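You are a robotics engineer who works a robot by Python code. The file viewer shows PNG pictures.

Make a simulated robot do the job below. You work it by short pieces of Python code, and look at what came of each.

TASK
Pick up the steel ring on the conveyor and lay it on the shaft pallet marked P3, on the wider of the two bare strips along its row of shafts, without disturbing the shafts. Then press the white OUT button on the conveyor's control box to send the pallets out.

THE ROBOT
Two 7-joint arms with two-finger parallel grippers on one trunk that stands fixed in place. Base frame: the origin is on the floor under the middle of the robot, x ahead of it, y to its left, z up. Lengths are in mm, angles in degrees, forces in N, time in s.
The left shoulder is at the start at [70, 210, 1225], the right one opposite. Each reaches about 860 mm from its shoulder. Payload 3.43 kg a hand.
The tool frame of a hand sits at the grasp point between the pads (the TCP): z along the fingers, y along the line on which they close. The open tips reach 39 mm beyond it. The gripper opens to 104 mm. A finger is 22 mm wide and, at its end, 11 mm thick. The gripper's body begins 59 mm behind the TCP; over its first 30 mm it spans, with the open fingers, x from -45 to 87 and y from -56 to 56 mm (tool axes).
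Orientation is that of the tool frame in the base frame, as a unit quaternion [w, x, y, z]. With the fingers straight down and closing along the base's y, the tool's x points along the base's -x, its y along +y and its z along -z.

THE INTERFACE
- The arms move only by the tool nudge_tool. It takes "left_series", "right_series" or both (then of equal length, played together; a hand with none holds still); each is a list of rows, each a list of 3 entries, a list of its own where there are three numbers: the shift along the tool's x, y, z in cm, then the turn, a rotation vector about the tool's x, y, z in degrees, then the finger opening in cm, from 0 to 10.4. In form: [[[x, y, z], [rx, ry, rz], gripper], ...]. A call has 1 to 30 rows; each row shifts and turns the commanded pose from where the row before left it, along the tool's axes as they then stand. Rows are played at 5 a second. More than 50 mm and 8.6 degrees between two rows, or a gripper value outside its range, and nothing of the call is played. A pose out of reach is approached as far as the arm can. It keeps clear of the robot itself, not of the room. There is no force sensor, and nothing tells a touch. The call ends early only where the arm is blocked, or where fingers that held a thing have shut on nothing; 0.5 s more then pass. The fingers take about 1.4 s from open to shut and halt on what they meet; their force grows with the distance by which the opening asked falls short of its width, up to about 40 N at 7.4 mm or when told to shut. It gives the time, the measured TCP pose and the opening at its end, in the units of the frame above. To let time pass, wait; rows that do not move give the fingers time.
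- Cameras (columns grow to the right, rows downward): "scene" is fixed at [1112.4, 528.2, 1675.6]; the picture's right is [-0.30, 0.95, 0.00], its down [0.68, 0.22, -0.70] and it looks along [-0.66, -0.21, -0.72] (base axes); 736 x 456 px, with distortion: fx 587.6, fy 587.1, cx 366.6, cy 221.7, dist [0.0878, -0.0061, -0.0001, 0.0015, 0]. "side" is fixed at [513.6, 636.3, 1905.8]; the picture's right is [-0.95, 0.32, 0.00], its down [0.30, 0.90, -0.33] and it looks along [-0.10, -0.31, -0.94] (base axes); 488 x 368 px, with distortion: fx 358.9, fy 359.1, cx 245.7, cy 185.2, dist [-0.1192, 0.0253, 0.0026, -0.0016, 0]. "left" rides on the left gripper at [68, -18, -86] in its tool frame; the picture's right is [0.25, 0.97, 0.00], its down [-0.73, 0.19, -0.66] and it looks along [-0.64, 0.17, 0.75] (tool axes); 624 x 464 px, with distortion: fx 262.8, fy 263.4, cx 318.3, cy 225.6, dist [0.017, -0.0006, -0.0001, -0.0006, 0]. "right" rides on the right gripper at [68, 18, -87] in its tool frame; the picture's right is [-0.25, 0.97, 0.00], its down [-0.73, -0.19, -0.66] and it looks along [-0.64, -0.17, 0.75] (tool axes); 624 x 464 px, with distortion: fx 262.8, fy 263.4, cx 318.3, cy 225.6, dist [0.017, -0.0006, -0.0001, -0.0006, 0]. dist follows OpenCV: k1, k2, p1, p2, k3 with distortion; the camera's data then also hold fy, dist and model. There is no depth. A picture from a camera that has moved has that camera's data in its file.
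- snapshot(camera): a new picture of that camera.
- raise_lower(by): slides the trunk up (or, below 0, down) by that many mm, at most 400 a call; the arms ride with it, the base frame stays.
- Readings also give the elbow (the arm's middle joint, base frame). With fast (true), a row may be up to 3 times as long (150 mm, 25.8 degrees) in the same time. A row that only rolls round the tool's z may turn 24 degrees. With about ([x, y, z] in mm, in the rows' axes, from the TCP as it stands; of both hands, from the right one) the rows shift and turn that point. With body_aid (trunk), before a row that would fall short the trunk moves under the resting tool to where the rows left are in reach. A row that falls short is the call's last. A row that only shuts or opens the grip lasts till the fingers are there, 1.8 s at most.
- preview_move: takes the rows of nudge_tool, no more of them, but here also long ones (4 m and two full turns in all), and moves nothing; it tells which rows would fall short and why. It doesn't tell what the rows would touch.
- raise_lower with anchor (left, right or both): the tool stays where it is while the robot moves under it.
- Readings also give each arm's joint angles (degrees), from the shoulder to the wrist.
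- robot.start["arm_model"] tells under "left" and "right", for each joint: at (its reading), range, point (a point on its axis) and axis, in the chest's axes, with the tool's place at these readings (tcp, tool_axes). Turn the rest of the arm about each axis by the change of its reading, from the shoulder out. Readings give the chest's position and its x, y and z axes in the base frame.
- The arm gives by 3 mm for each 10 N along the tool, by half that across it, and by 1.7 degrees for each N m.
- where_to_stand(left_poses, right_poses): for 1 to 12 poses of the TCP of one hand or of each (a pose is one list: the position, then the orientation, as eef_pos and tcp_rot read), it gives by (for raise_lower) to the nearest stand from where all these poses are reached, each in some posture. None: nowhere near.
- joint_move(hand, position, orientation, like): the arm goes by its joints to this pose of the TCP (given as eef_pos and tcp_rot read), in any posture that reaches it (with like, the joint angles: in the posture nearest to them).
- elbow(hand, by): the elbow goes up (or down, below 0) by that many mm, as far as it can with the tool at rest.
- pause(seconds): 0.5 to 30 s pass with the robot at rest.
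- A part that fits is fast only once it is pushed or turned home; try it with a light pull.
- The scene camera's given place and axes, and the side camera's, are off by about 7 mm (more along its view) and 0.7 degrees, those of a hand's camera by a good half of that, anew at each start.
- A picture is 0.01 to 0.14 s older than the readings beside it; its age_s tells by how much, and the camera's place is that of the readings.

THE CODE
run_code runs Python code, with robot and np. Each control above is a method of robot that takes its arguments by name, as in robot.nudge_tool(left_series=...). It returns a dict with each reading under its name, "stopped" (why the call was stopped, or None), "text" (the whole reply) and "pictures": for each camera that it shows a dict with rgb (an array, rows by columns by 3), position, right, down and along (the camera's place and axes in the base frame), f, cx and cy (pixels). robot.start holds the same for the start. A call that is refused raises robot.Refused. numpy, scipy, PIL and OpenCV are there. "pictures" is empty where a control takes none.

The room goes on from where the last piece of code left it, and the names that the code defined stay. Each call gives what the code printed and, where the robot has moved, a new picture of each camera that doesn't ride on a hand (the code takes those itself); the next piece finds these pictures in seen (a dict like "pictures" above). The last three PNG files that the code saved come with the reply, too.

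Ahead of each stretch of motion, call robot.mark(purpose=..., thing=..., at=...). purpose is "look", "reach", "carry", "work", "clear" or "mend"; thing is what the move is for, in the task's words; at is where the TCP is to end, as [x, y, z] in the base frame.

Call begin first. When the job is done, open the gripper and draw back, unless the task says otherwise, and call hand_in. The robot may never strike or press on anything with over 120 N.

Request:
begin()

```text
The code runs in /workdir/runs/start0.
time: 0.0
left_eef_pos: [327.6, 441.2, 1134.3]
left_tcp_rot: [-0.001, 0.0, 1.0, -0.001]
left_opening: 104.1
left_joint angles: [2.2, 130.3, -0.1, 123.5, -66.8, 33.9, 129.9]
left_elbow: [92.6, 478.9, 1454.0]
right_eef_pos: [369.9, 72.7, 1157.2]
right_tcp_rot: [0.0, -0.001, 1.0, -0.001]
right_opening: 103.8
right_joint angles: [139.0, -2.7, -104.8, 106.6, -56.8, 41.6, -154.6]
right_elbow: [307.2, -167.3, 1485.0]
trunk travel left (down, up): [-719.0, 221.0]
chest position: [1.7, 1.9, 1224.2]
chest axes: [[1.0, 0.0, -0.0027], [0.0, 1.0, -0.0022], [0.0027, 0.0022, 1.0]]
at 0 s; pictures: scene, side
```

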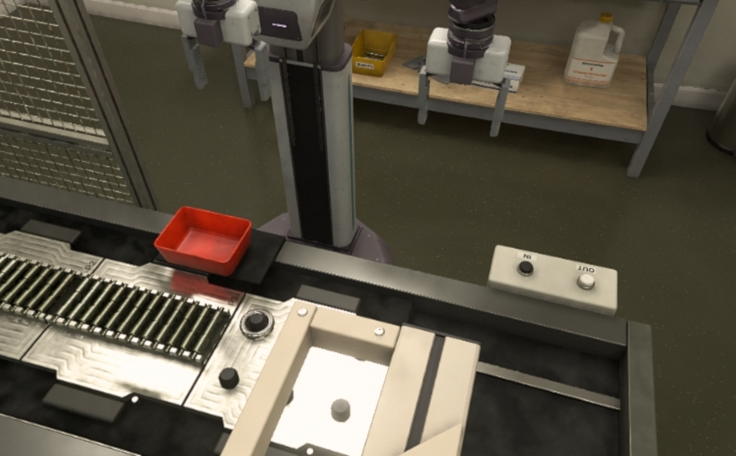

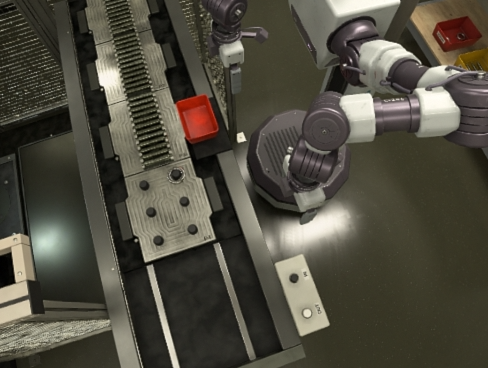

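```python
from PIL import Image
import cv2
print(robot.start.keys())
P=robot.start['pictures']
for k,v in P.items():
    print(k,{a:(b if a!='rgb' else b.shape) for a,b in v.items()})
def save(rgb,name,box=None,s=2):
    im=Image.fromarray(np.asarray(rgb).astype(np.uint8))
    if box: im=im.crop(box)
    im=im.resize((int(im.width*s),int(im.height*s)),Image.BICUBIC); im.save(name)
L0=robot.snapshot(camera='left'); R0=robot.snapshot(camera='right')
print(L0['text']);print({a:(b if a!='rgb' else b.shape) for a,b in L0['pictures']['left'].items()})
save(L0['pictures']['left']['rgb'],'l.png');save(R0['pictures']['right']['rgb'],'r.png')
save(P['scene']['rgb'],'s.png')
print(robot.start['arm_model'])
```

```text
dict_keys(['stopped', 'text', 'time', 'left_eef_pos', 'left_tcp_rot', 'left_opening', 'left_joint angles', 'left_elbow', 'right_eef_pos', 'right_tcp_rot', 'right_opening', 'right_joint angles', 'right_elbow', 'trunk travel left (down, up)', 'chest position', 'chest axes', 'pictures', 'arm_model'])
scene {'position': array([1112.4,  528.2, 1675.6]), 'right': array([-0.3028,  0.953 ,  0.    ]), 'down': array([ 0.6846,  0.2175, -0.6957]), 'along': array([-0.663 , -0.2107, -0.7184]), 'f': 587.6, 'cx': 366.6, 'cy': 221.7, 'fy': 587.1, 'dist': array([ 0.0878, -0.0061, -0.0001,  0.0015,  0.    ]), 'model': 'radial', 'age_s': 0.11, 'rgb': (456, 736, 3)}
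right {'position': array([ 300.9,   90.4, 1244.3]), 'right': array([ 2.520e-01,  9.677e-01, -9.000e-04]), 'down': array([ 0.73  , -0.1895,  0.6566]), 'along': array([ 0.6353, -0.1662, -0.7541]), 'f': 262.8, 'cx': 318.3, 'cy': 225.6, 'fy': 263.4, 'dist': array([ 0.017 , -0.0006, -0.0001, -0.0006,  0.    ]), 'model': 'radial', 'age_s': 0.086, 'rgb': (464, 624, 3)}
left {'position': array([ 257.8,  421.7, 1221.3]), 'right': array([-2.549e-01,  9.669e-01, -5.000e-04]), 'down': array([0.7295, 0.1926, 0.6564]), 'along': array([ 0.6347,  0.167 , -0.7545]), 'f': 262.8, 'cx': 318.3, 'cy': 225.6, 'fy': 263.4, 'dist': array([ 0.017 , -0.0006, -0.0001, -0.0006,  0.    ]), 'model': 'radial', 'age_s': 0.092, 'rgb': (464, 624, 3)}
side {'position': array([ 513.6,  636.3, 1905.8]), 'right': array([-0.9486,  0.3165,  0.    ]), 'down': array([ 0.2988,  0.8955, -0.3299]), 'along': array([-0.1044, -0.3129, -0.944 ]), 'f': 358.9, 'cx': 245.7, 'cy': 185.2, 'fy': 359.1, 'dist': array([-0.1192,  0.0253,  0.0026, -0.0016,  0.    ]), 'model': 'radial', 'age_s': 0.099, 'rgb': (368, 488, 3)}
taken
{'position': array([ 257.8,  421.7, 1221.3]), 'right': array([-2.549e-01,  9.669e-01, -5.000e-04]), 'down': array([0.7295, 0.1926, 0.6564]), 'along': array([ 0.6347,  0.167 , -0.7545]), 'f': 262.8, 'cx': 318.3, 'cy': 225.6, 'fy': 263.4, 'dist': array([ 0.017 , -0.0006, -0.0001, -0.0006,  0.    ]), 'model': 'radial', 'age_s': 0.092, 'rgb': (464, 624, 3)}
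{'left': {'at': [2.16, 130.28, -0.05, 123.53, -66.82, 33.87, 129.88], 'range': [[-66.0, 170.0], [-23.0, 147.0], [-147.0, 147.0], [2.0, 144.0], [-84.0, 84.0], [-115.0, 115.0], [-172.0, 172.0]], 'point': [[66.7, 136.2, 0.7], [66.7, 206.8, 0.9], [64.0, 288.0, 69.9], [87.8, 477.3, 232.1], [292.9, 402.8, 176.7], [320.3, 435.4, 114.0], [320.5, 435.6, 59.0]], 'axis': [[0.0, -1.0, -0.0022], [0.9992, -0.0001, 0.0404], [0.0261, -0.7615, -0.6477], [0.0299, 0.6482, -0.7609], [-0.5301, -0.6351, -0.5618], [-0.7672, 0.6414, -0.0012], [-0.0044, -0.0034, 1.0]], 'slides': [False, False, False, False, False, False, False], 'tcp': [321.1, 436.1, -85.5], 'tool_axes': [[-1.0, 0.0002, -0.0044], [0.0002, 1.0, 0.0034], [0.0044, 0.0034, -1.0]]}, 'right': {'at': [139.05, -2.66, -104.79, 106.62, -56.81, 41.57, -154.61], 'range': [[-66.0, 170.0], [-23.0, 147.0], [-147.0, 147.0], [2.0, 144.0], [-84.0, 84.0], [-115.0, 115.0], [-172.0, 172.0]], 'point': [[66.8, -141.5, 0.1], [66.8, -212.2, 0.0], [136.3, -207.4, 80.5], [303.5, -167.0, 262.5], [317.3, 46.4, 192.0], [363.0, 68.2, 135.6], [363.2, 68.3, 80.6]], 'axis': [[0.0, -1.0, -0.0022], [0.757, 0.0014, -0.6535], [0.6528, 0.0447, 0.7563], [-0.7396, 0.2537, 0.6234], [0.6724, 0.3192, 0.6678], [-0.4296, 0.903, 0.0009], [0.0049, 0.0033, -1.0]], 'slides': [False, False, False, False, False, False, False], 'tcp': [363.9, 68.8, -63.9], 'tool_axes': [[-1.0, -0.0009, -0.0049], [-0.0009, 1.0, 0.0033], [0.0049, 0.0033, -1.0]]}}
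at 0 s; pictures: l.png, r.png, s.png
```

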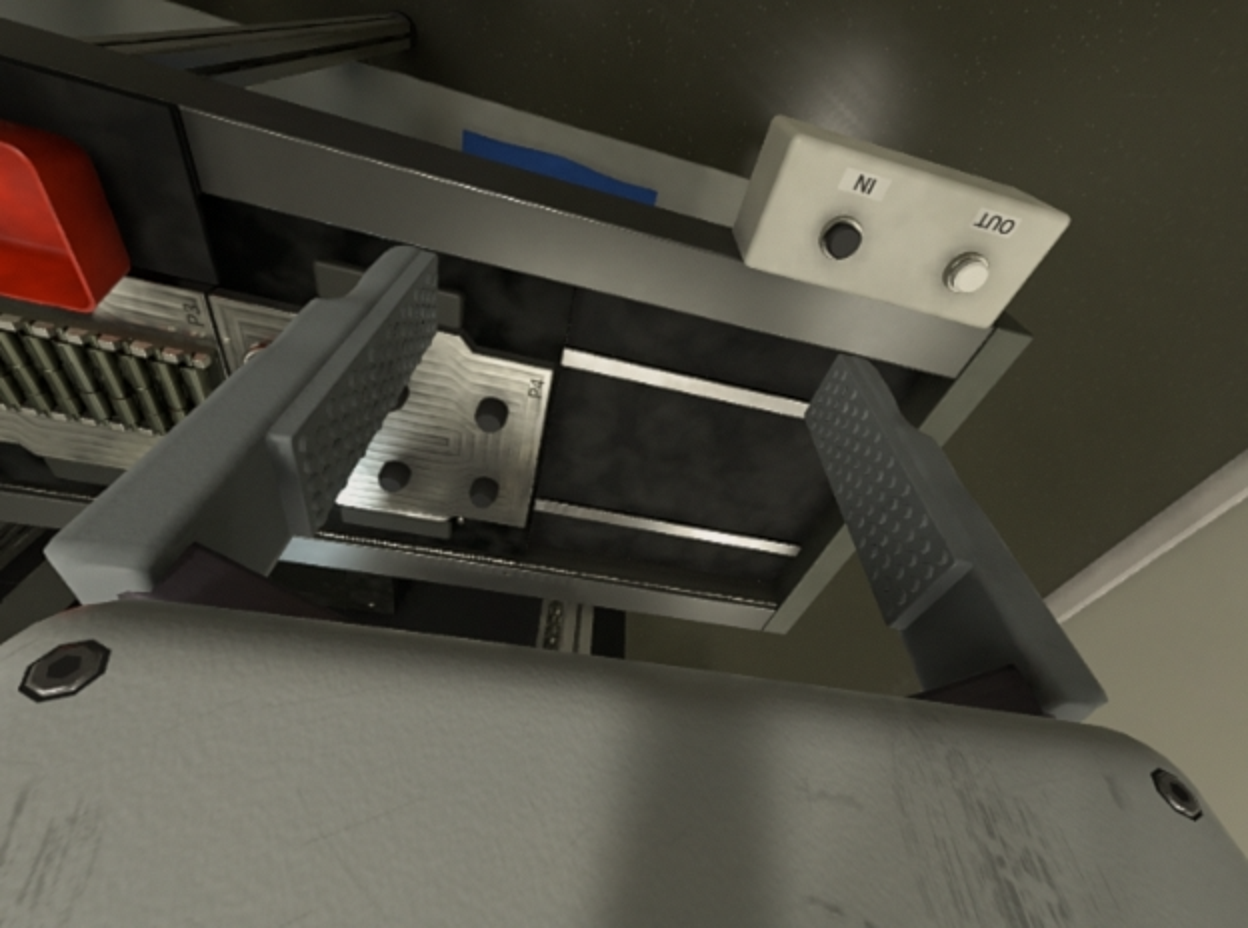

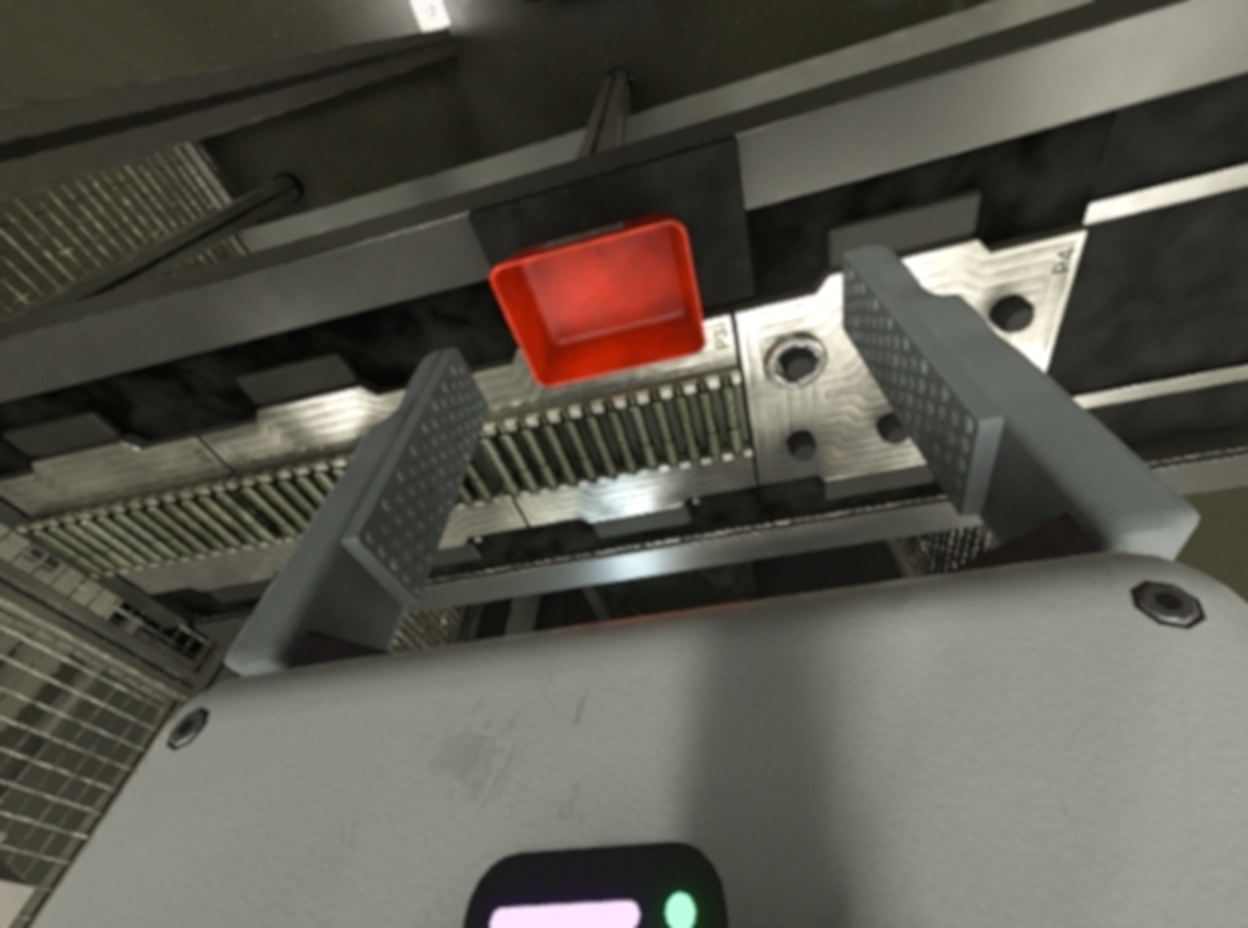

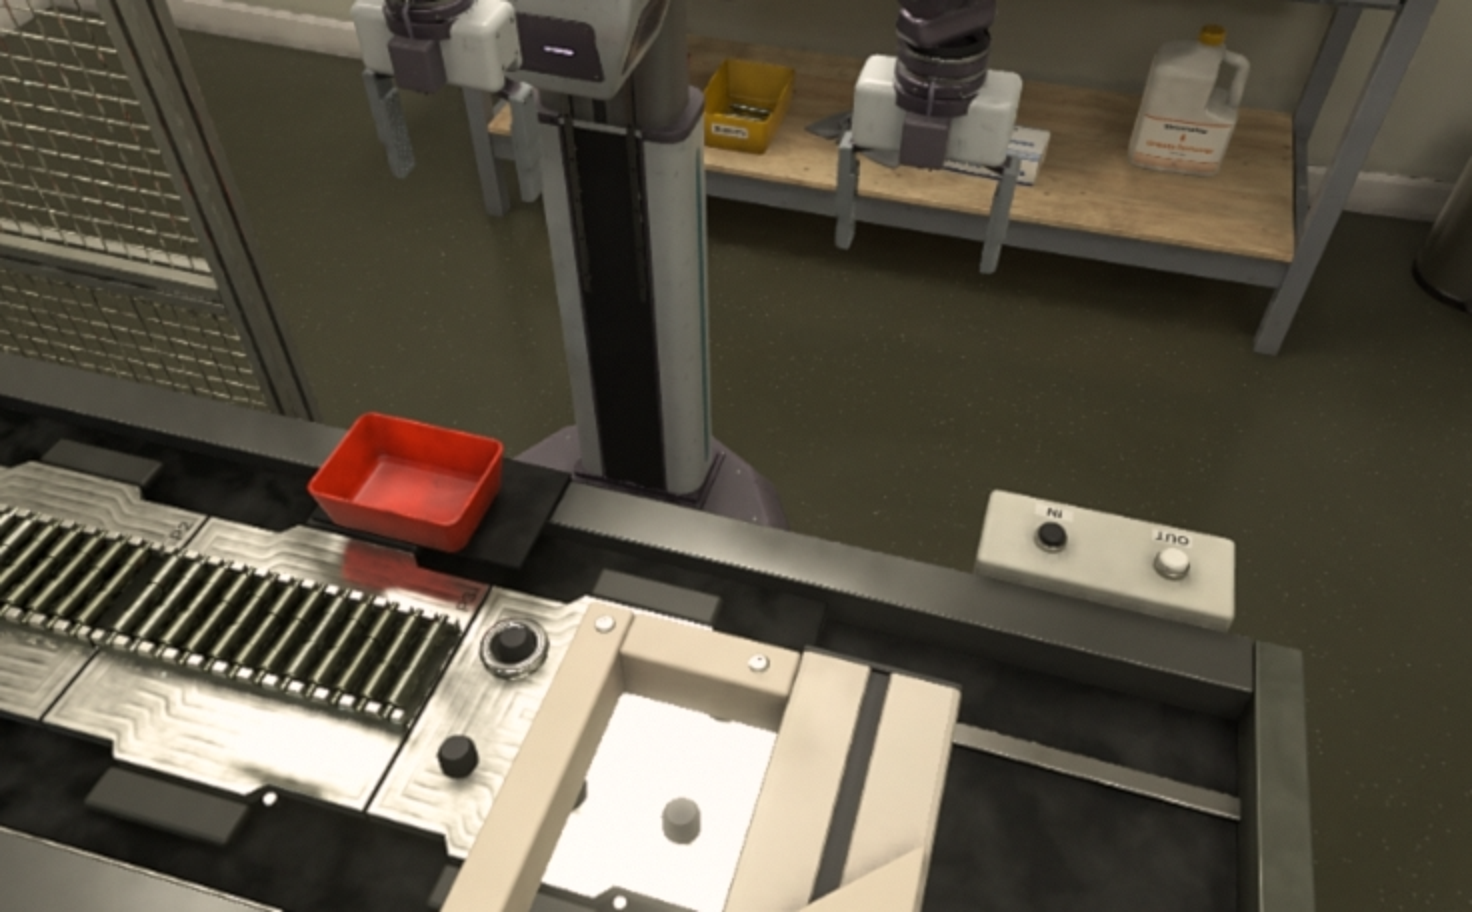

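```python
save(P['scene']['rgb'],'s.png',(0,220,320,440),4.5)
save(P['side']['rgb'],'d.png',(80,80,260,270),6)
save(P['right']['rgb'],'r.png',(220,120,460,290),6)
```

```text
at 0 s; pictures: s.png, d.png, r.png
```

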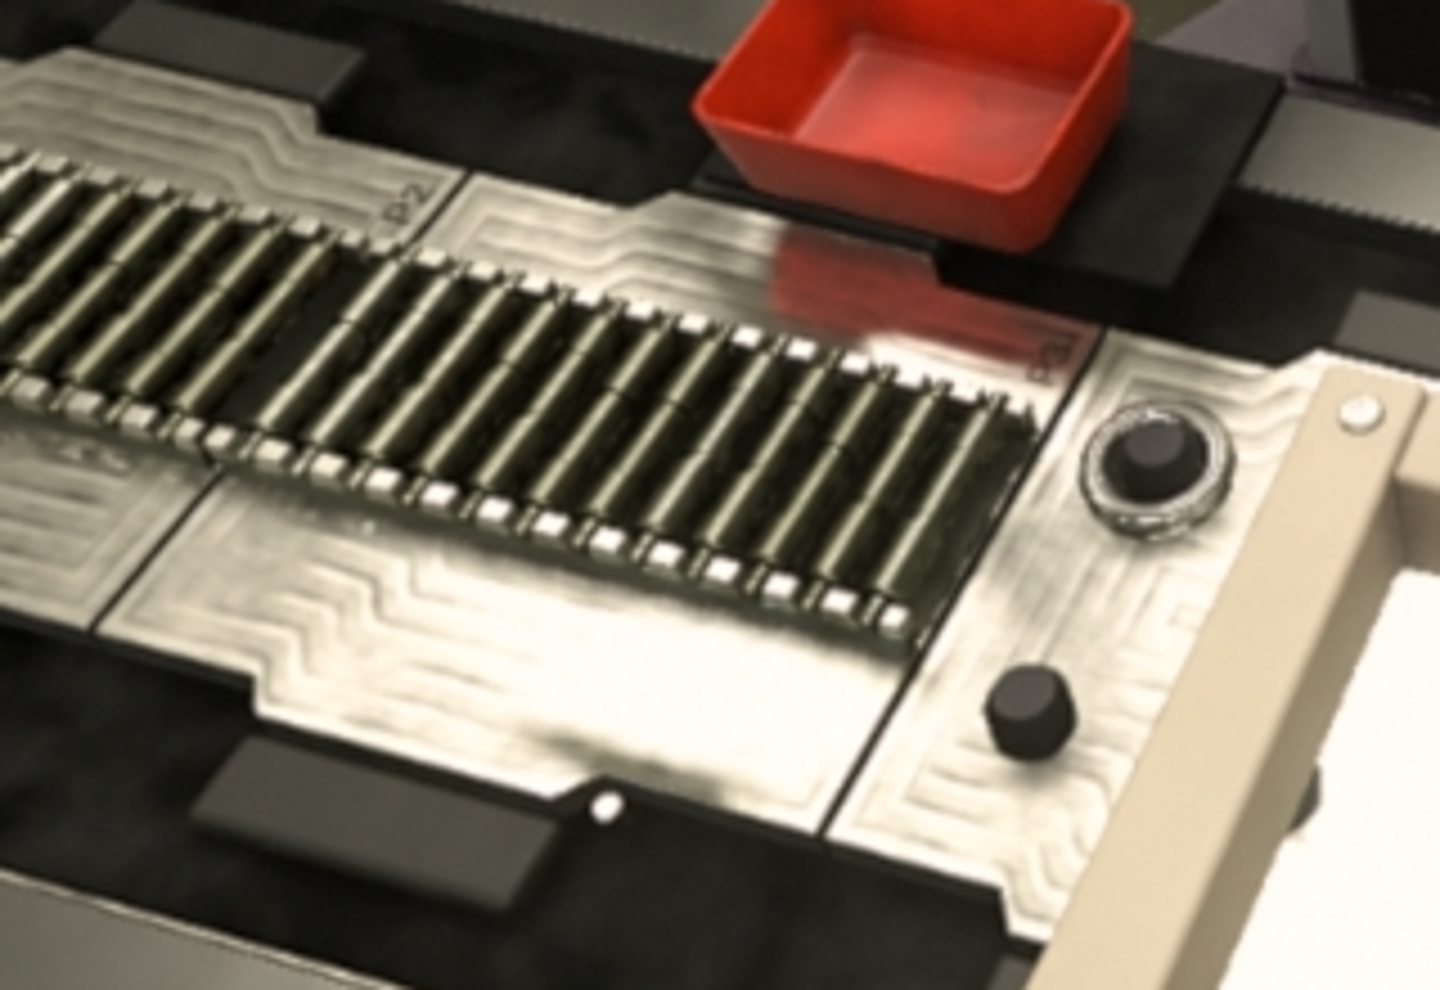

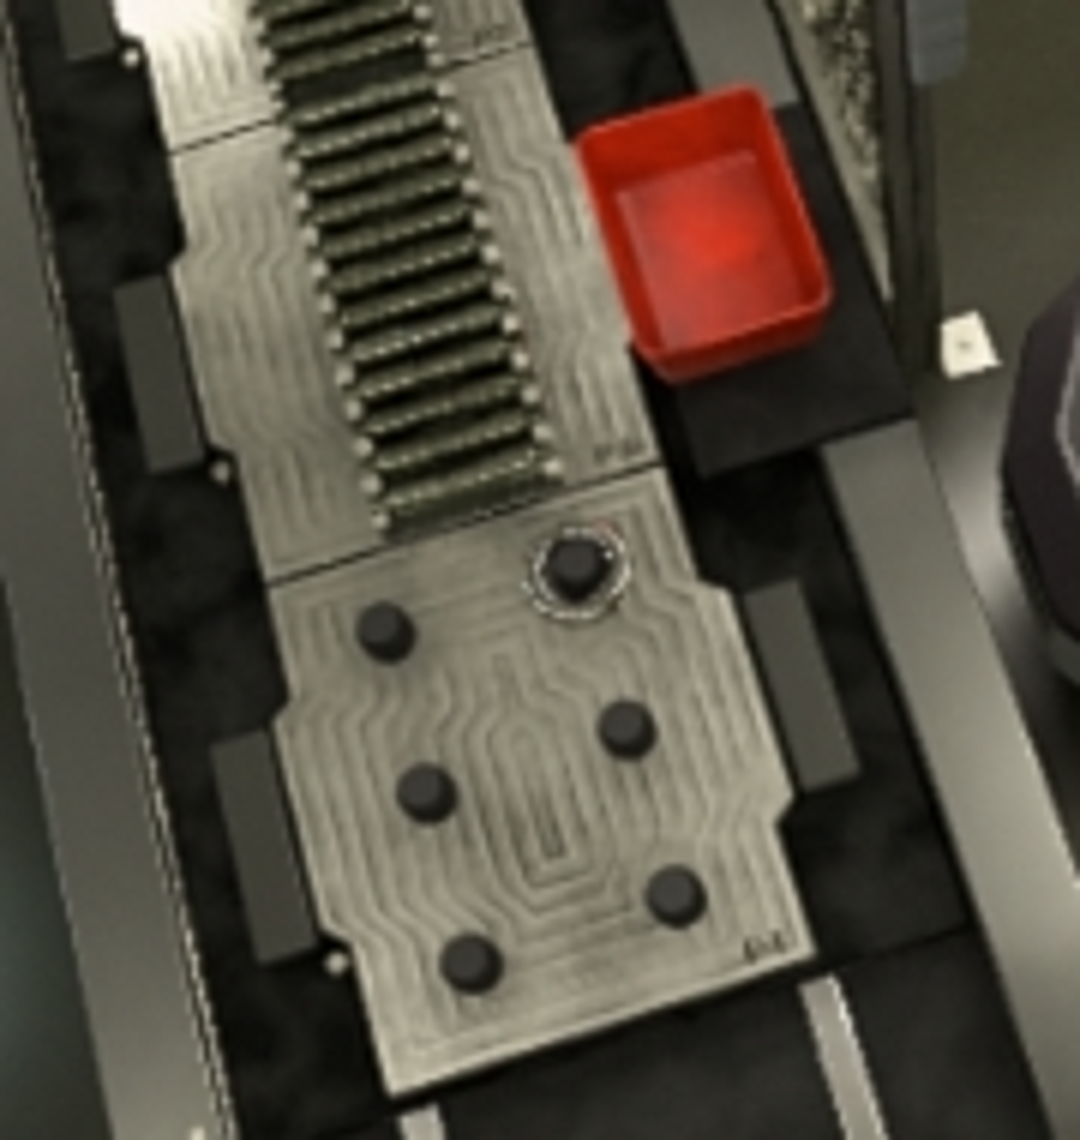

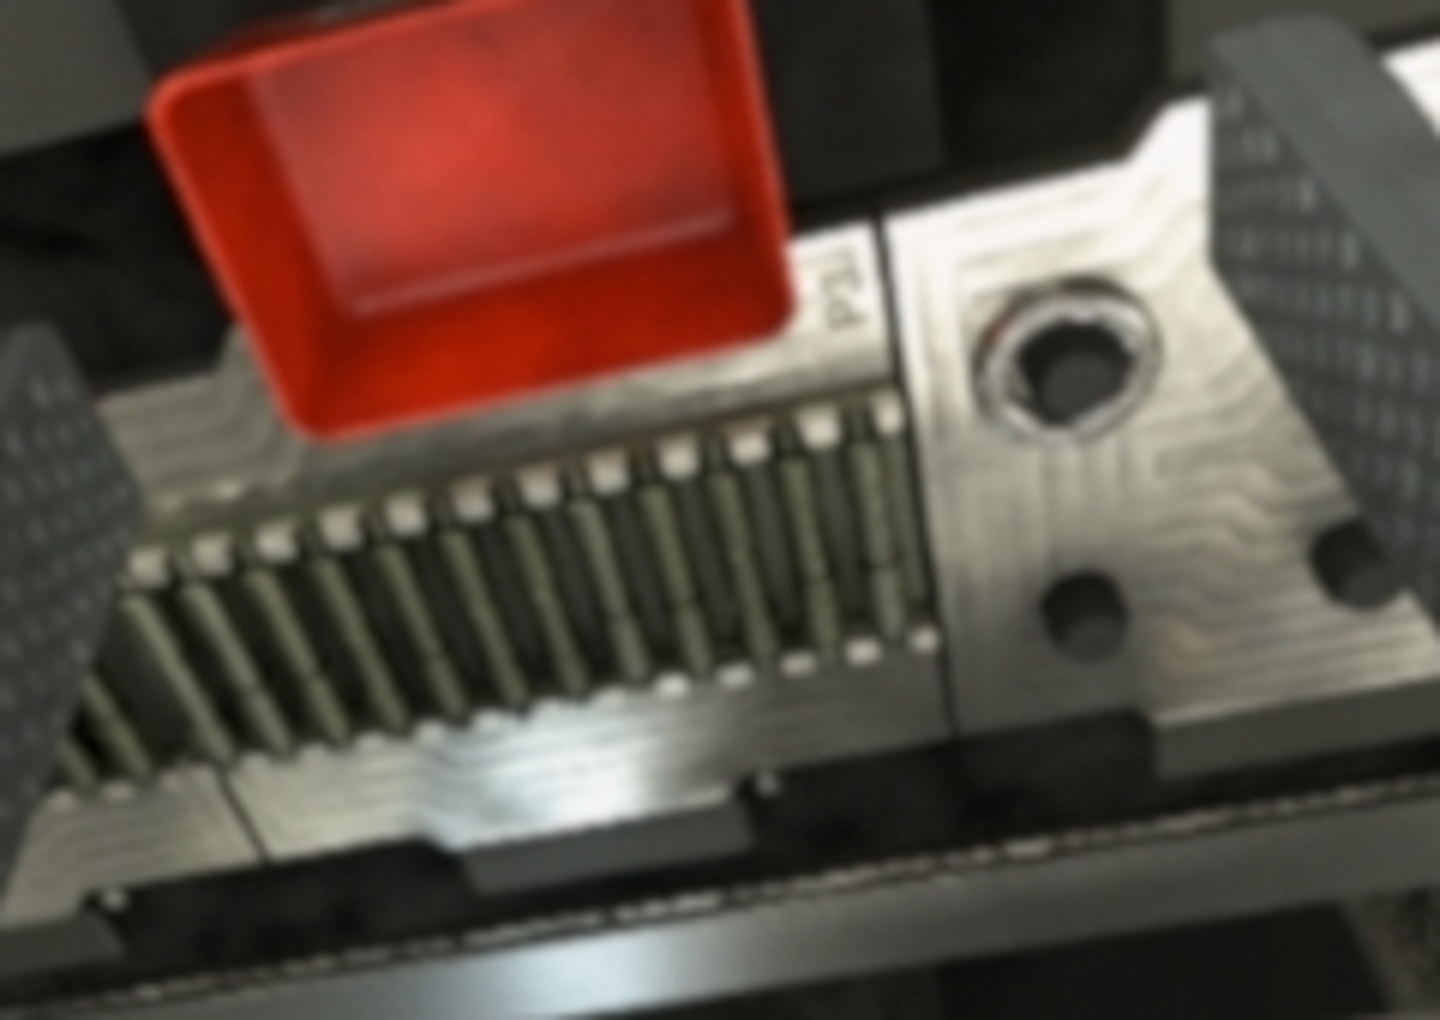

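```python
save(P['scene']['rgb'],'s.png',(470,225,660,345),7)
save(P['side']['rgb'],'d.png',(250,240,350,368),8)
save(P['left']['rgb'],'l.png',(350,40,550,200),6)
```

```text
at 0 s; pictures: s.png, d.png, l.png
```

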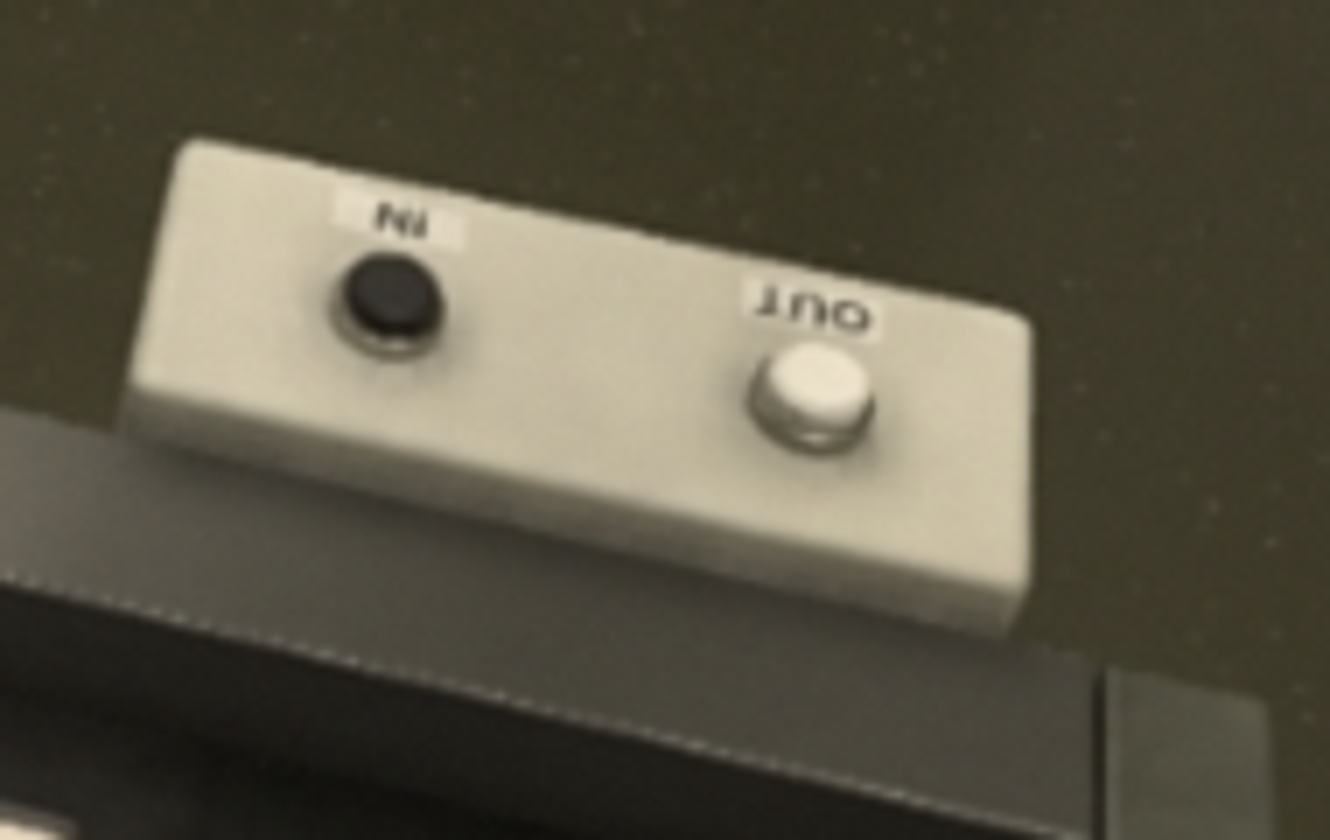

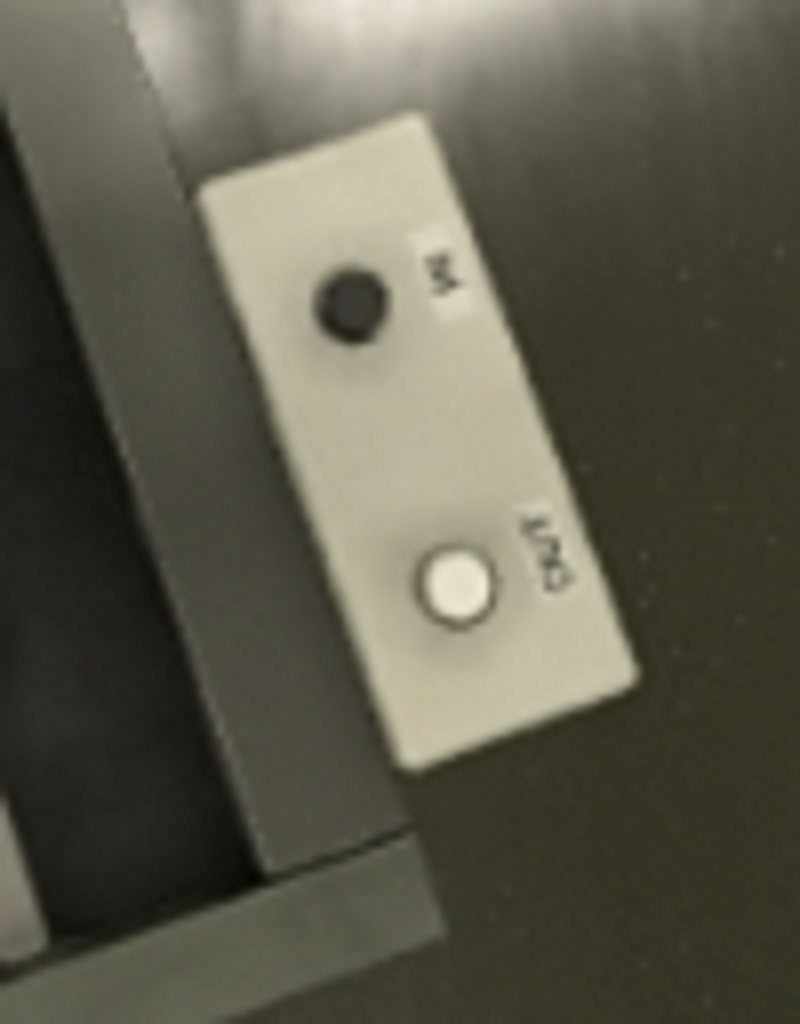

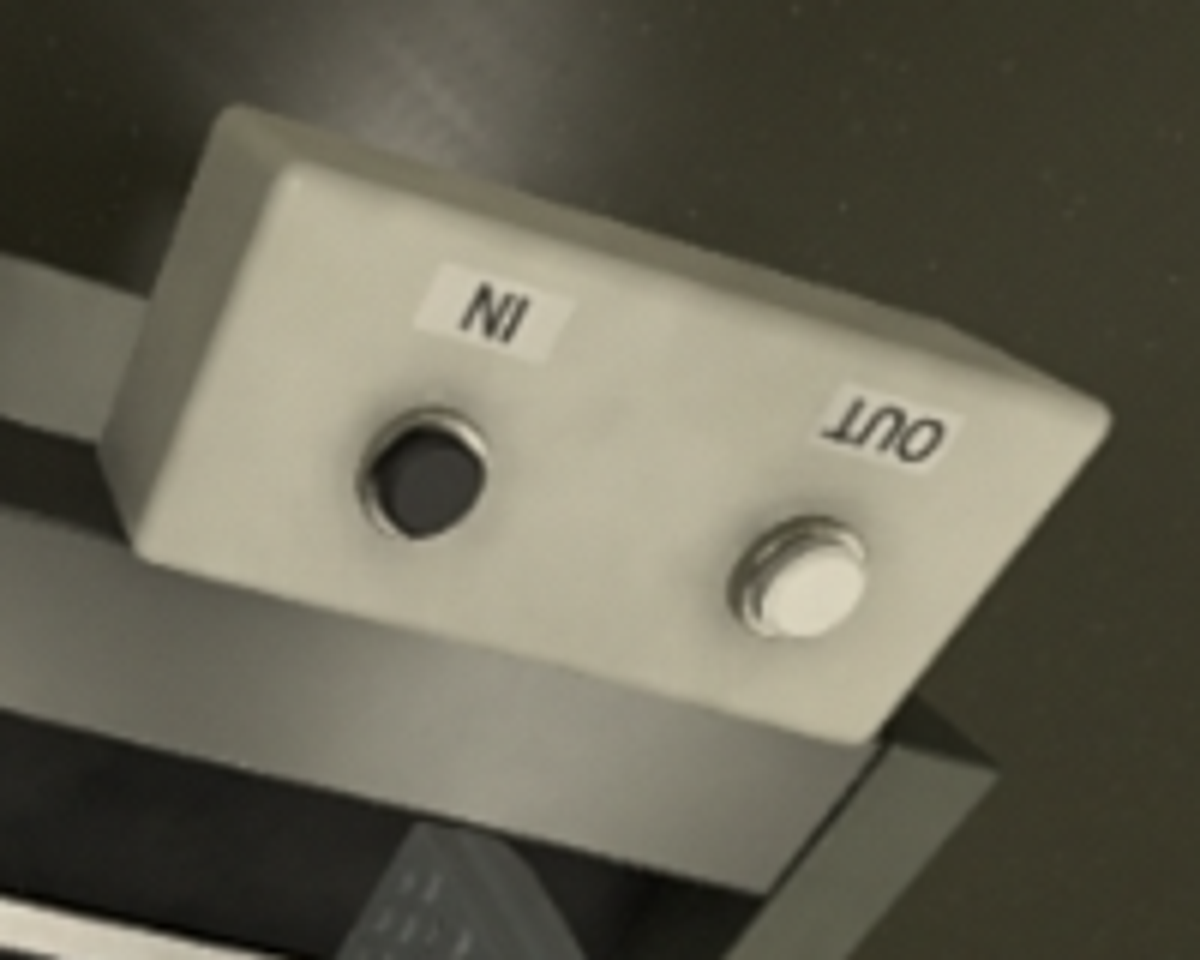

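```python
save(P['left']['rgb'],'l2.png',(60,120,300,280),6)
save(P['scene']['rgb'],'s2.png',(230,295,285,350),16)
save(P['right']['rgb'],'r2.png',(370,100,560,240),7)
```

```text
at 0 s; pictures: l2.png, s2.png, r2.png
```

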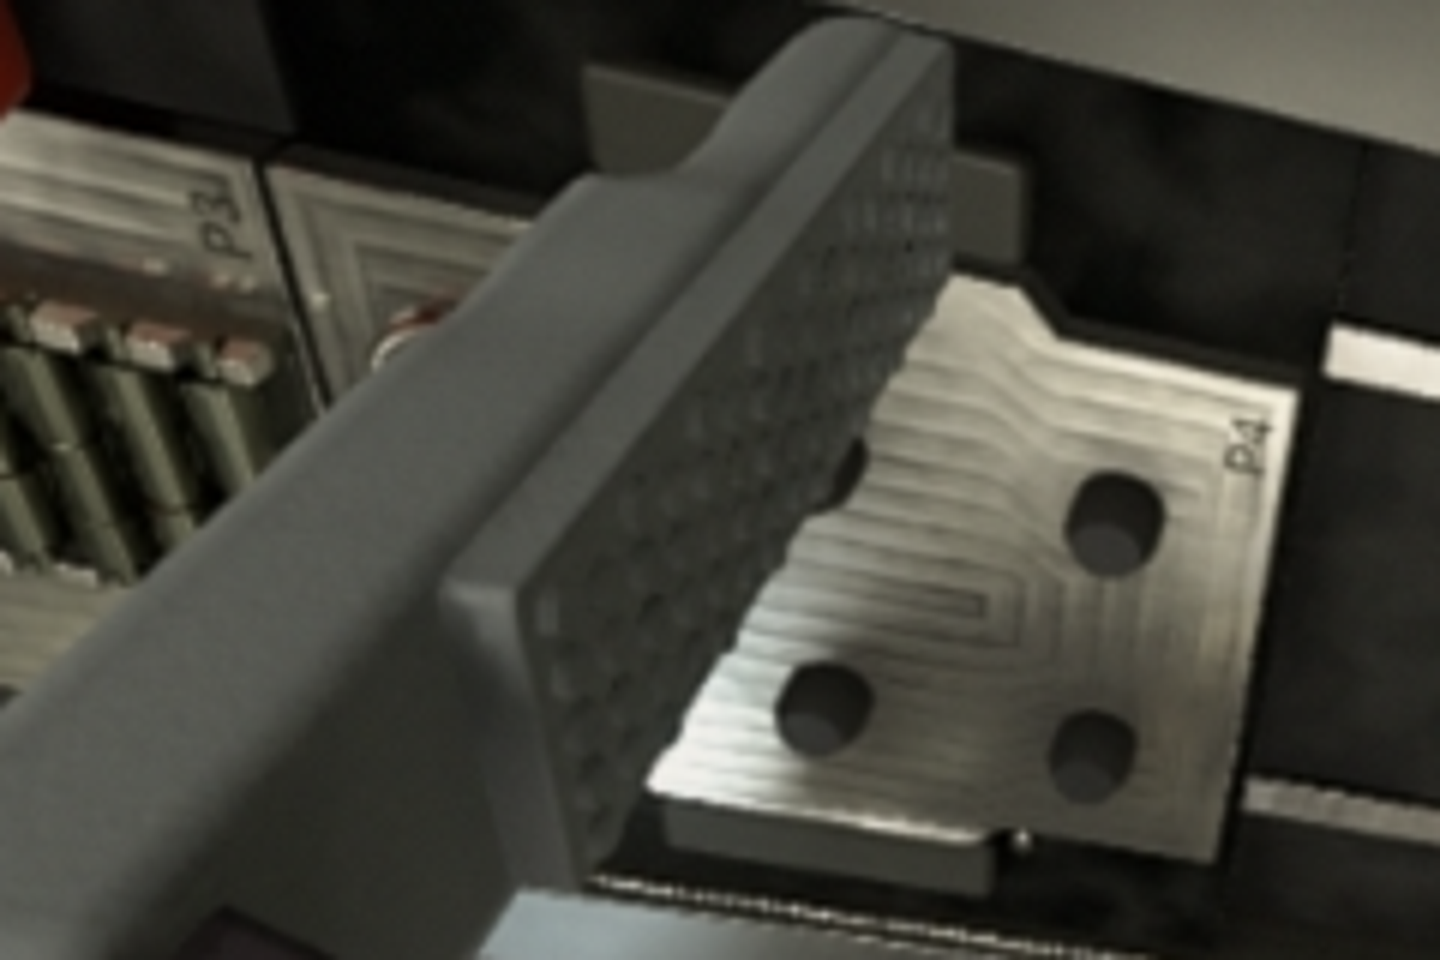

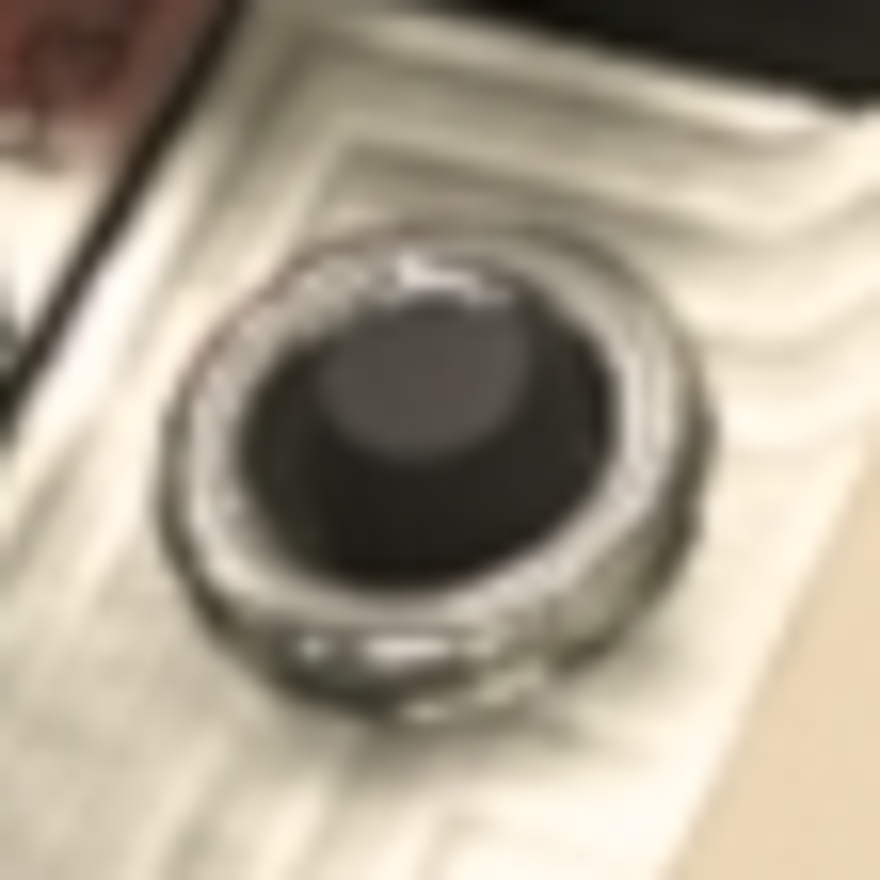

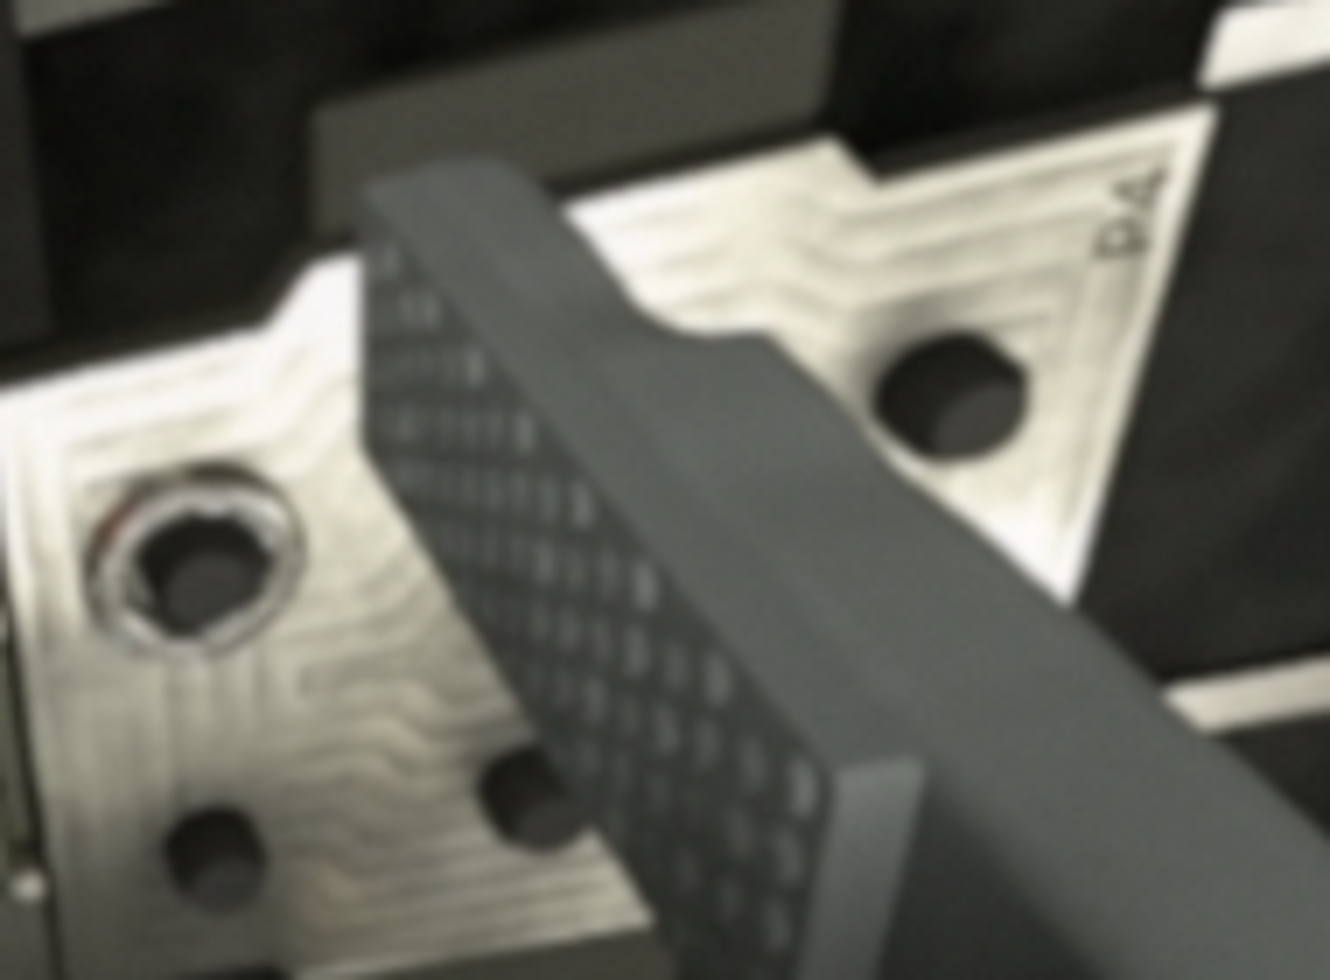

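```python
from scipy.spatial.transform import Rotation as Rot
from scipy.optimize import least_squares
def cp(box,s): return lambda u,v:(box[0]+u/s-0.5, box[1]+v/s-0.5)
s1=cp((0,220),4.5); d1=cp((80,80),6); r1=cp((220,120),6)
s2=cp((470,225),7); d2=cp((250,240),8); l1=cp((350,40),6); l2=cp((60,120),6); s3=cp((230,295),16); r2=cp((370,100),7); h=cp((0,0),2)
def camRT(c,e=None):
    R=np.array([c['right'],c['down'],c['along']]).T
    U,_,Vt=np.linalg.svd(R);R=U@Vt
    p=np.array(c['position'],float)
    if e is not None:
        p=p+R@e[:3]; R=R@Rot.from_rotvec(np.radians(e[3:6])).as_matrix()
    return R,p
def K(c): return np.array([[c['f'],0,c['cx']],[0,c['fy'],c['cy']],[0,0,1]])
def proj(c,X,e=None):
    R,p=camRT(c,e); Y=(np.atleast_2d(X)-p)@R
    x=Y[:,0]/Y[:,2];y=Y[:,1]/Y[:,2];k1,k2,p1,p2,k3=c['dist'];r=x*x+y*y;g=1+k1*r+k2*r*r+k3*r**3
    xd=x*g+2*p1*x*y+p2*(r+2*x*x); yd=y*g+p1*(r+2*y*y)+2*p2*x*y
    return np.c_[c['f']*xd+c['cx'],c['fy']*yd+c['cy']]
def ray(c,uv,e=None):
    R,p=camRT(c,e); n=cv2.undistortPoints(np.array([[uv]],float),K(c),np.array(c['dist']))[0,0]
    d=R@np.r_[n,1]; return p,d/np.linalg.norm(d)
def onz(c,uv,z,e=None):
    p,d=ray(c,uv,e); return p+d*(z-p[2])/d[2]
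views={'s':('scene',P['scene']),'d':('side',P['side']),'l':('left',P['left']),'r':('right',P['right'])}
obs={
'A':dict(s=s1(1103,328),d=d1(660,466),r=r1(877,218),l=l2(260,163)),
'B':dict(s=s1(820,836),d=d1(268,585),r=r1(955,738)),
'C':dict(s=s1(95,632),d=d1(170,153),r=r1(270,864)),
'D':dict(s=s1(470,173),d=d1(530,45)),
'P4n':dict(d=d1(815,955),l=l2(1298,390),r=r2(1217,104)),
'P4f':dict(d=d1(392,1095),l=l2(1215,861)),
'tab1':dict(d=d1(700,580),r=r2(268,326),s=s1(1275,367)),
'tab2':dict(d=d1(778,825),r=r2(876,185),l=l2(1057,337)),
'tab3':dict(d=d1(793,800),r=r2(833,138),l=l2(1018,289)),
'pin':dict(s=s1(606,803),d=d1(221,470),r=r1(765,782)),
'pin4':dict(s=h(619,902),d=d1(337,962),l=l2(1022,841)),
'peg':dict(s=s1(1025,697),d=d1(385,626),r=r2(218,882)),
'rpeg':dict(s=s3(425,370),d=d1(577,560),r=r2(208,585)),
'peg3':dict(d=d1(677,892),r=r2(980,420),l=l2(1110,548)),
'peg5':dict(d=d1(427,789),l=l2(812,733),s=h(681,814)),
'peg6':dict(d=d1(470,960),l=l2(1085,780)),
'OUT':dict(s=s2(818,380),d=d2(456,585),l=l1(812,594)),
'IN':dict(s=s2(392,288),d=d2(353,303),l=l1(428,488)),
'bx1':dict(s=s2(186,135),d=d2(422,108),l=l1(290,160)),
'bx2':dict(s=s2(1034,315),d=d2(643,682),l=l1(1117,412)),
'bx3':dict(s=s2(1028,590),d=d2(406,777),l=l1(866,749)),
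'bx4':dict(s=s2(128,385),d=d2(196,187),l=l1(133,557)),
'end':dict(s=s2(1268,703),d=d2(447,937),l=l1(1002,770)),
'shelf':dict(s=s1(1285,80),d=d1(915,415),r=h(737,137),l=h(177,106)),
}
cams=['scene','side','left','right']
def tri(o,E=None):
    A=np.zeros((3,3));b=np.zeros(3)
    for k,uv in o.items():
        n,c=views[k];p,d=ray(c,uv,None if E is None else E[n]);M=np.eye(3)-np.outer(d,d);A+=M;b+=M@p
    return np.linalg.solve(A,b)
plane=['A','B','C','D','P4n','P4f','tab1','tab2','tab3']
def BA(verbose=True):
    names=list(obs); X0=np.array([tri(obs[n]) for n in names])
    def res(v):
        E={n:v[6*i:6*i+6] for i,n in enumerate(cams)};X=v[25:].reshape(-1,3);r=[]
        for n in cams:
            sg=np.array([4,4,7,.45,.45,.45])*(1 if n in('scene','side') else .55)
            r+=list(E[n]/sg)
        for n,x in zip(names,X):
            for k,uv in obs[n].items():
                cn,c=views[k]; r+=list((proj(c,x,E[cn])[0]-uv)/0.5)
            if n in plane: r.append((x[2]-v[24])/0.3)
        return np.array(r)
    s=least_squares(res,np.r_[np.zeros(24),X0[0,2],X0.ravel()],loss='soft_l1',f_scale=2)
    v=s.x;E={n:v[6*i:6*i+6] for i,n in enumerate(cams)};X=dict(zip(names,v[25:].reshape(-1,3)))
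    cov=np.linalg.inv(s.jac.T@s.jac);sd=np.sqrt(np.diag(cov))
    if verbose:
        for n in cams: print(n,E[n].round(2))
        print('z',v[24],sd[24])
        for i,n in enumerate(names): print(n,X0[i].round(0),X[n].round(1),sd[25+3*i:28+3*i].round(1),{k:tuple(float(a) for a in (proj(views[k][1],X[n],E[views[k][0]])[0]-uv).round(1)) for k,uv in obs[n].items()})
    return E,X,v[24]
E,X,zp=BA()
```

```text
scene [ 1.87 -2.43  4.27 -0.44  0.42  0.52]
side [-1.32  0.16 -1.53 -0.48  0.09  0.12]
left [ 0.98  0.54  3.09  0.29  0.06 -0.02]
right [-1.53  0.12  0.21  0.15  0.15 -0.06]
z 789.6670053502418 4.0324036766443205
A [540. 114. 793.] [540.4 119.  789.6] [2.9 2.4 4. ] {'s': (0.7, 0.1), 'd': (0.2, -0.5), 'r': (0.3, 1.0), 'l': (-0.4, -0.2)}
B [770. 114. 793.] [770.6 118.7 789.7] [3.6 2.6 4. ] {'s': (0.1, -0.0), 'd': (-0.1, 0.1), 'r': (-0.1, -0.1)}
C [ 774. -183.  792.] [ 771.  -176.   789.7] [3.9 4.  4. ] {'s': (-0.4, -0.1), 'd': (0.0, 0.3), 'r': (0.3, -0.7)}
D [ 542. -194.  786.] [ 541.9 -177.   789.7] [3.4 3.9 4. ] {'s': (-0.1, 0.1), 'd': (0.3, 0.1)}
P4n [537. 409. 797.] [539.4 413.6 789.6] [2.8 2.2 4. ] {'d': (0.0, -0.1), 'l': (-0.1, 0.2), 'r': (0.1, -0.1)}
P4f [763. 411. 801.] [769.6 415.2 789.7] [3.9 2.5 4. ] {'d': (-0.0, 0.1), 'l': (-0.1, -0.1)}
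tab1 [538. 189. 797.] [538.6 194.2 789.7] [2.8 2.2 4. ] {'d': (0.1, 0.0), 'r': (-0.5, 0.1), 's': (0.5, 0.1)}
tab2 [536. 336. 798.] [539.1 339.5 789.7] [2.8 2.1 4. ] {'d': (-0.5, -0.3), 'r': (-0.0, -0.2), 'l': (0.2, 0.0)}
tab3 [523. 324. 796.] [525.1 327.7 789.7] [2.8 2.1 4. ] {'d': (0.1, -0.9), 'r': (-0.0, 0.2), 'l': (0.5, -0.1)}
pin [781.  35. 790.] [779.8  39.6 787.9] [3.7 2.9 4.2] {'s': (0.1, 0.2), 'd': (0.6, -0.3), 'r': (-0.0, 0.3)}
pin4 [779. 333. 792.] [780.2 337.5 787.9] [3.6 2.3 4.2] {'s': (0.3, 0.2), 'd': (0.3, -0.2), 'l': (-0.4, 0.1)}
peg [709. 165. 812.] [710.4 170.3 808.1] [3.3 2.4 4. ] {'s': (-0.1, -0.0), 'd': (-0.4, -0.2), 'r': (0.3, -0.4)}
rpeg [598. 165. 818.] [598.8 171.  811.9] [3.  2.3 4. ] {'s': (0.3, -0.1), 'd': (0.2, 0.3), 'r': (-0.4, 0.3)}
peg3 [595. 360. 820.] [599.  363.9 811.2] [3.1 2.1 4.1] {'d': (-0.5, 0.1), 'r': (0.2, 0.0), 'l': (-0.2, -0.4)}
peg5 [703. 299. 824.] [721.2 296.4 793.6] [3.5 4.8 4.2] {'d': (-0.4, 10.5), 'l': (16.3, -0.2), 's': (-41.9, -0.9)}
peg6 [704. 361. 823.] [708.8 364.6 813.4] [3.8 2.4 4.7] {'d': (-0.1, -0.2), 'l': (0.1, -0.0)}
OUT [352. 702. 836.] [353.3 712.3 824.3] [2.7 3.1 4. ] {'s': (-0.0, -0.1), 'd': (0.3, 0.2), 'l': (-0.2, 0.0)}
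IN [353. 597. 834.] [354.  605.2 823.3] [2.6 2.7 4. ] {'s': (-0.3, 0.1), 'd': (-0.0, 0.0), 'l': (0.2, 0.0)}
bx1 [300. 538. 819.] [300.6 545.8 807.4] [2.5 2.5 4.2] {'s': (-0.4, -0.0), 'd': (0.1, 0.3), 'l': (0.2, 0.0)}
bx2 [298. 757. 819.] [299.1 768.  806.6] [2.7 3.5 4.2] {'s': (-0.4, 0.2), 'd': (-0.2, 0.1), 'l': (0.3, 0.0)}
bx3 [390. 758. 819.] [392.1 768.5 808.1] [2.8 3.4 4. ] {'s': (0.4, -0.1), 'd': (-0.0, -0.3), 'l': (-0.2, -0.1)}
bx4 [391. 538. 817.] [393.3 545.4 807.8] [2.6 2.5 4. ] {'s': (0.3, -0.1), 'd': (-0.1, 0.2), 'l': (-0.3, -0.1)}
end [393. 818. 800.] [394.4 829.  788.7] [2.9 3.8 4.2] {'s': (0.1, 0.0), 'd': (0.4, -0.1), 'l': (-0.2, 0.1)}
shelf [396. 135. 802.] [396.4 140.1 796.4] [2.5 2.2 4.2] {'s': (0.3, 0.2), 'd': (-0.1, 0.1), 'r': (-0.2, -0.4), 'l': (-0.2, 0.4)}
at 0 s; pictures: none, as the robot has not moved
```

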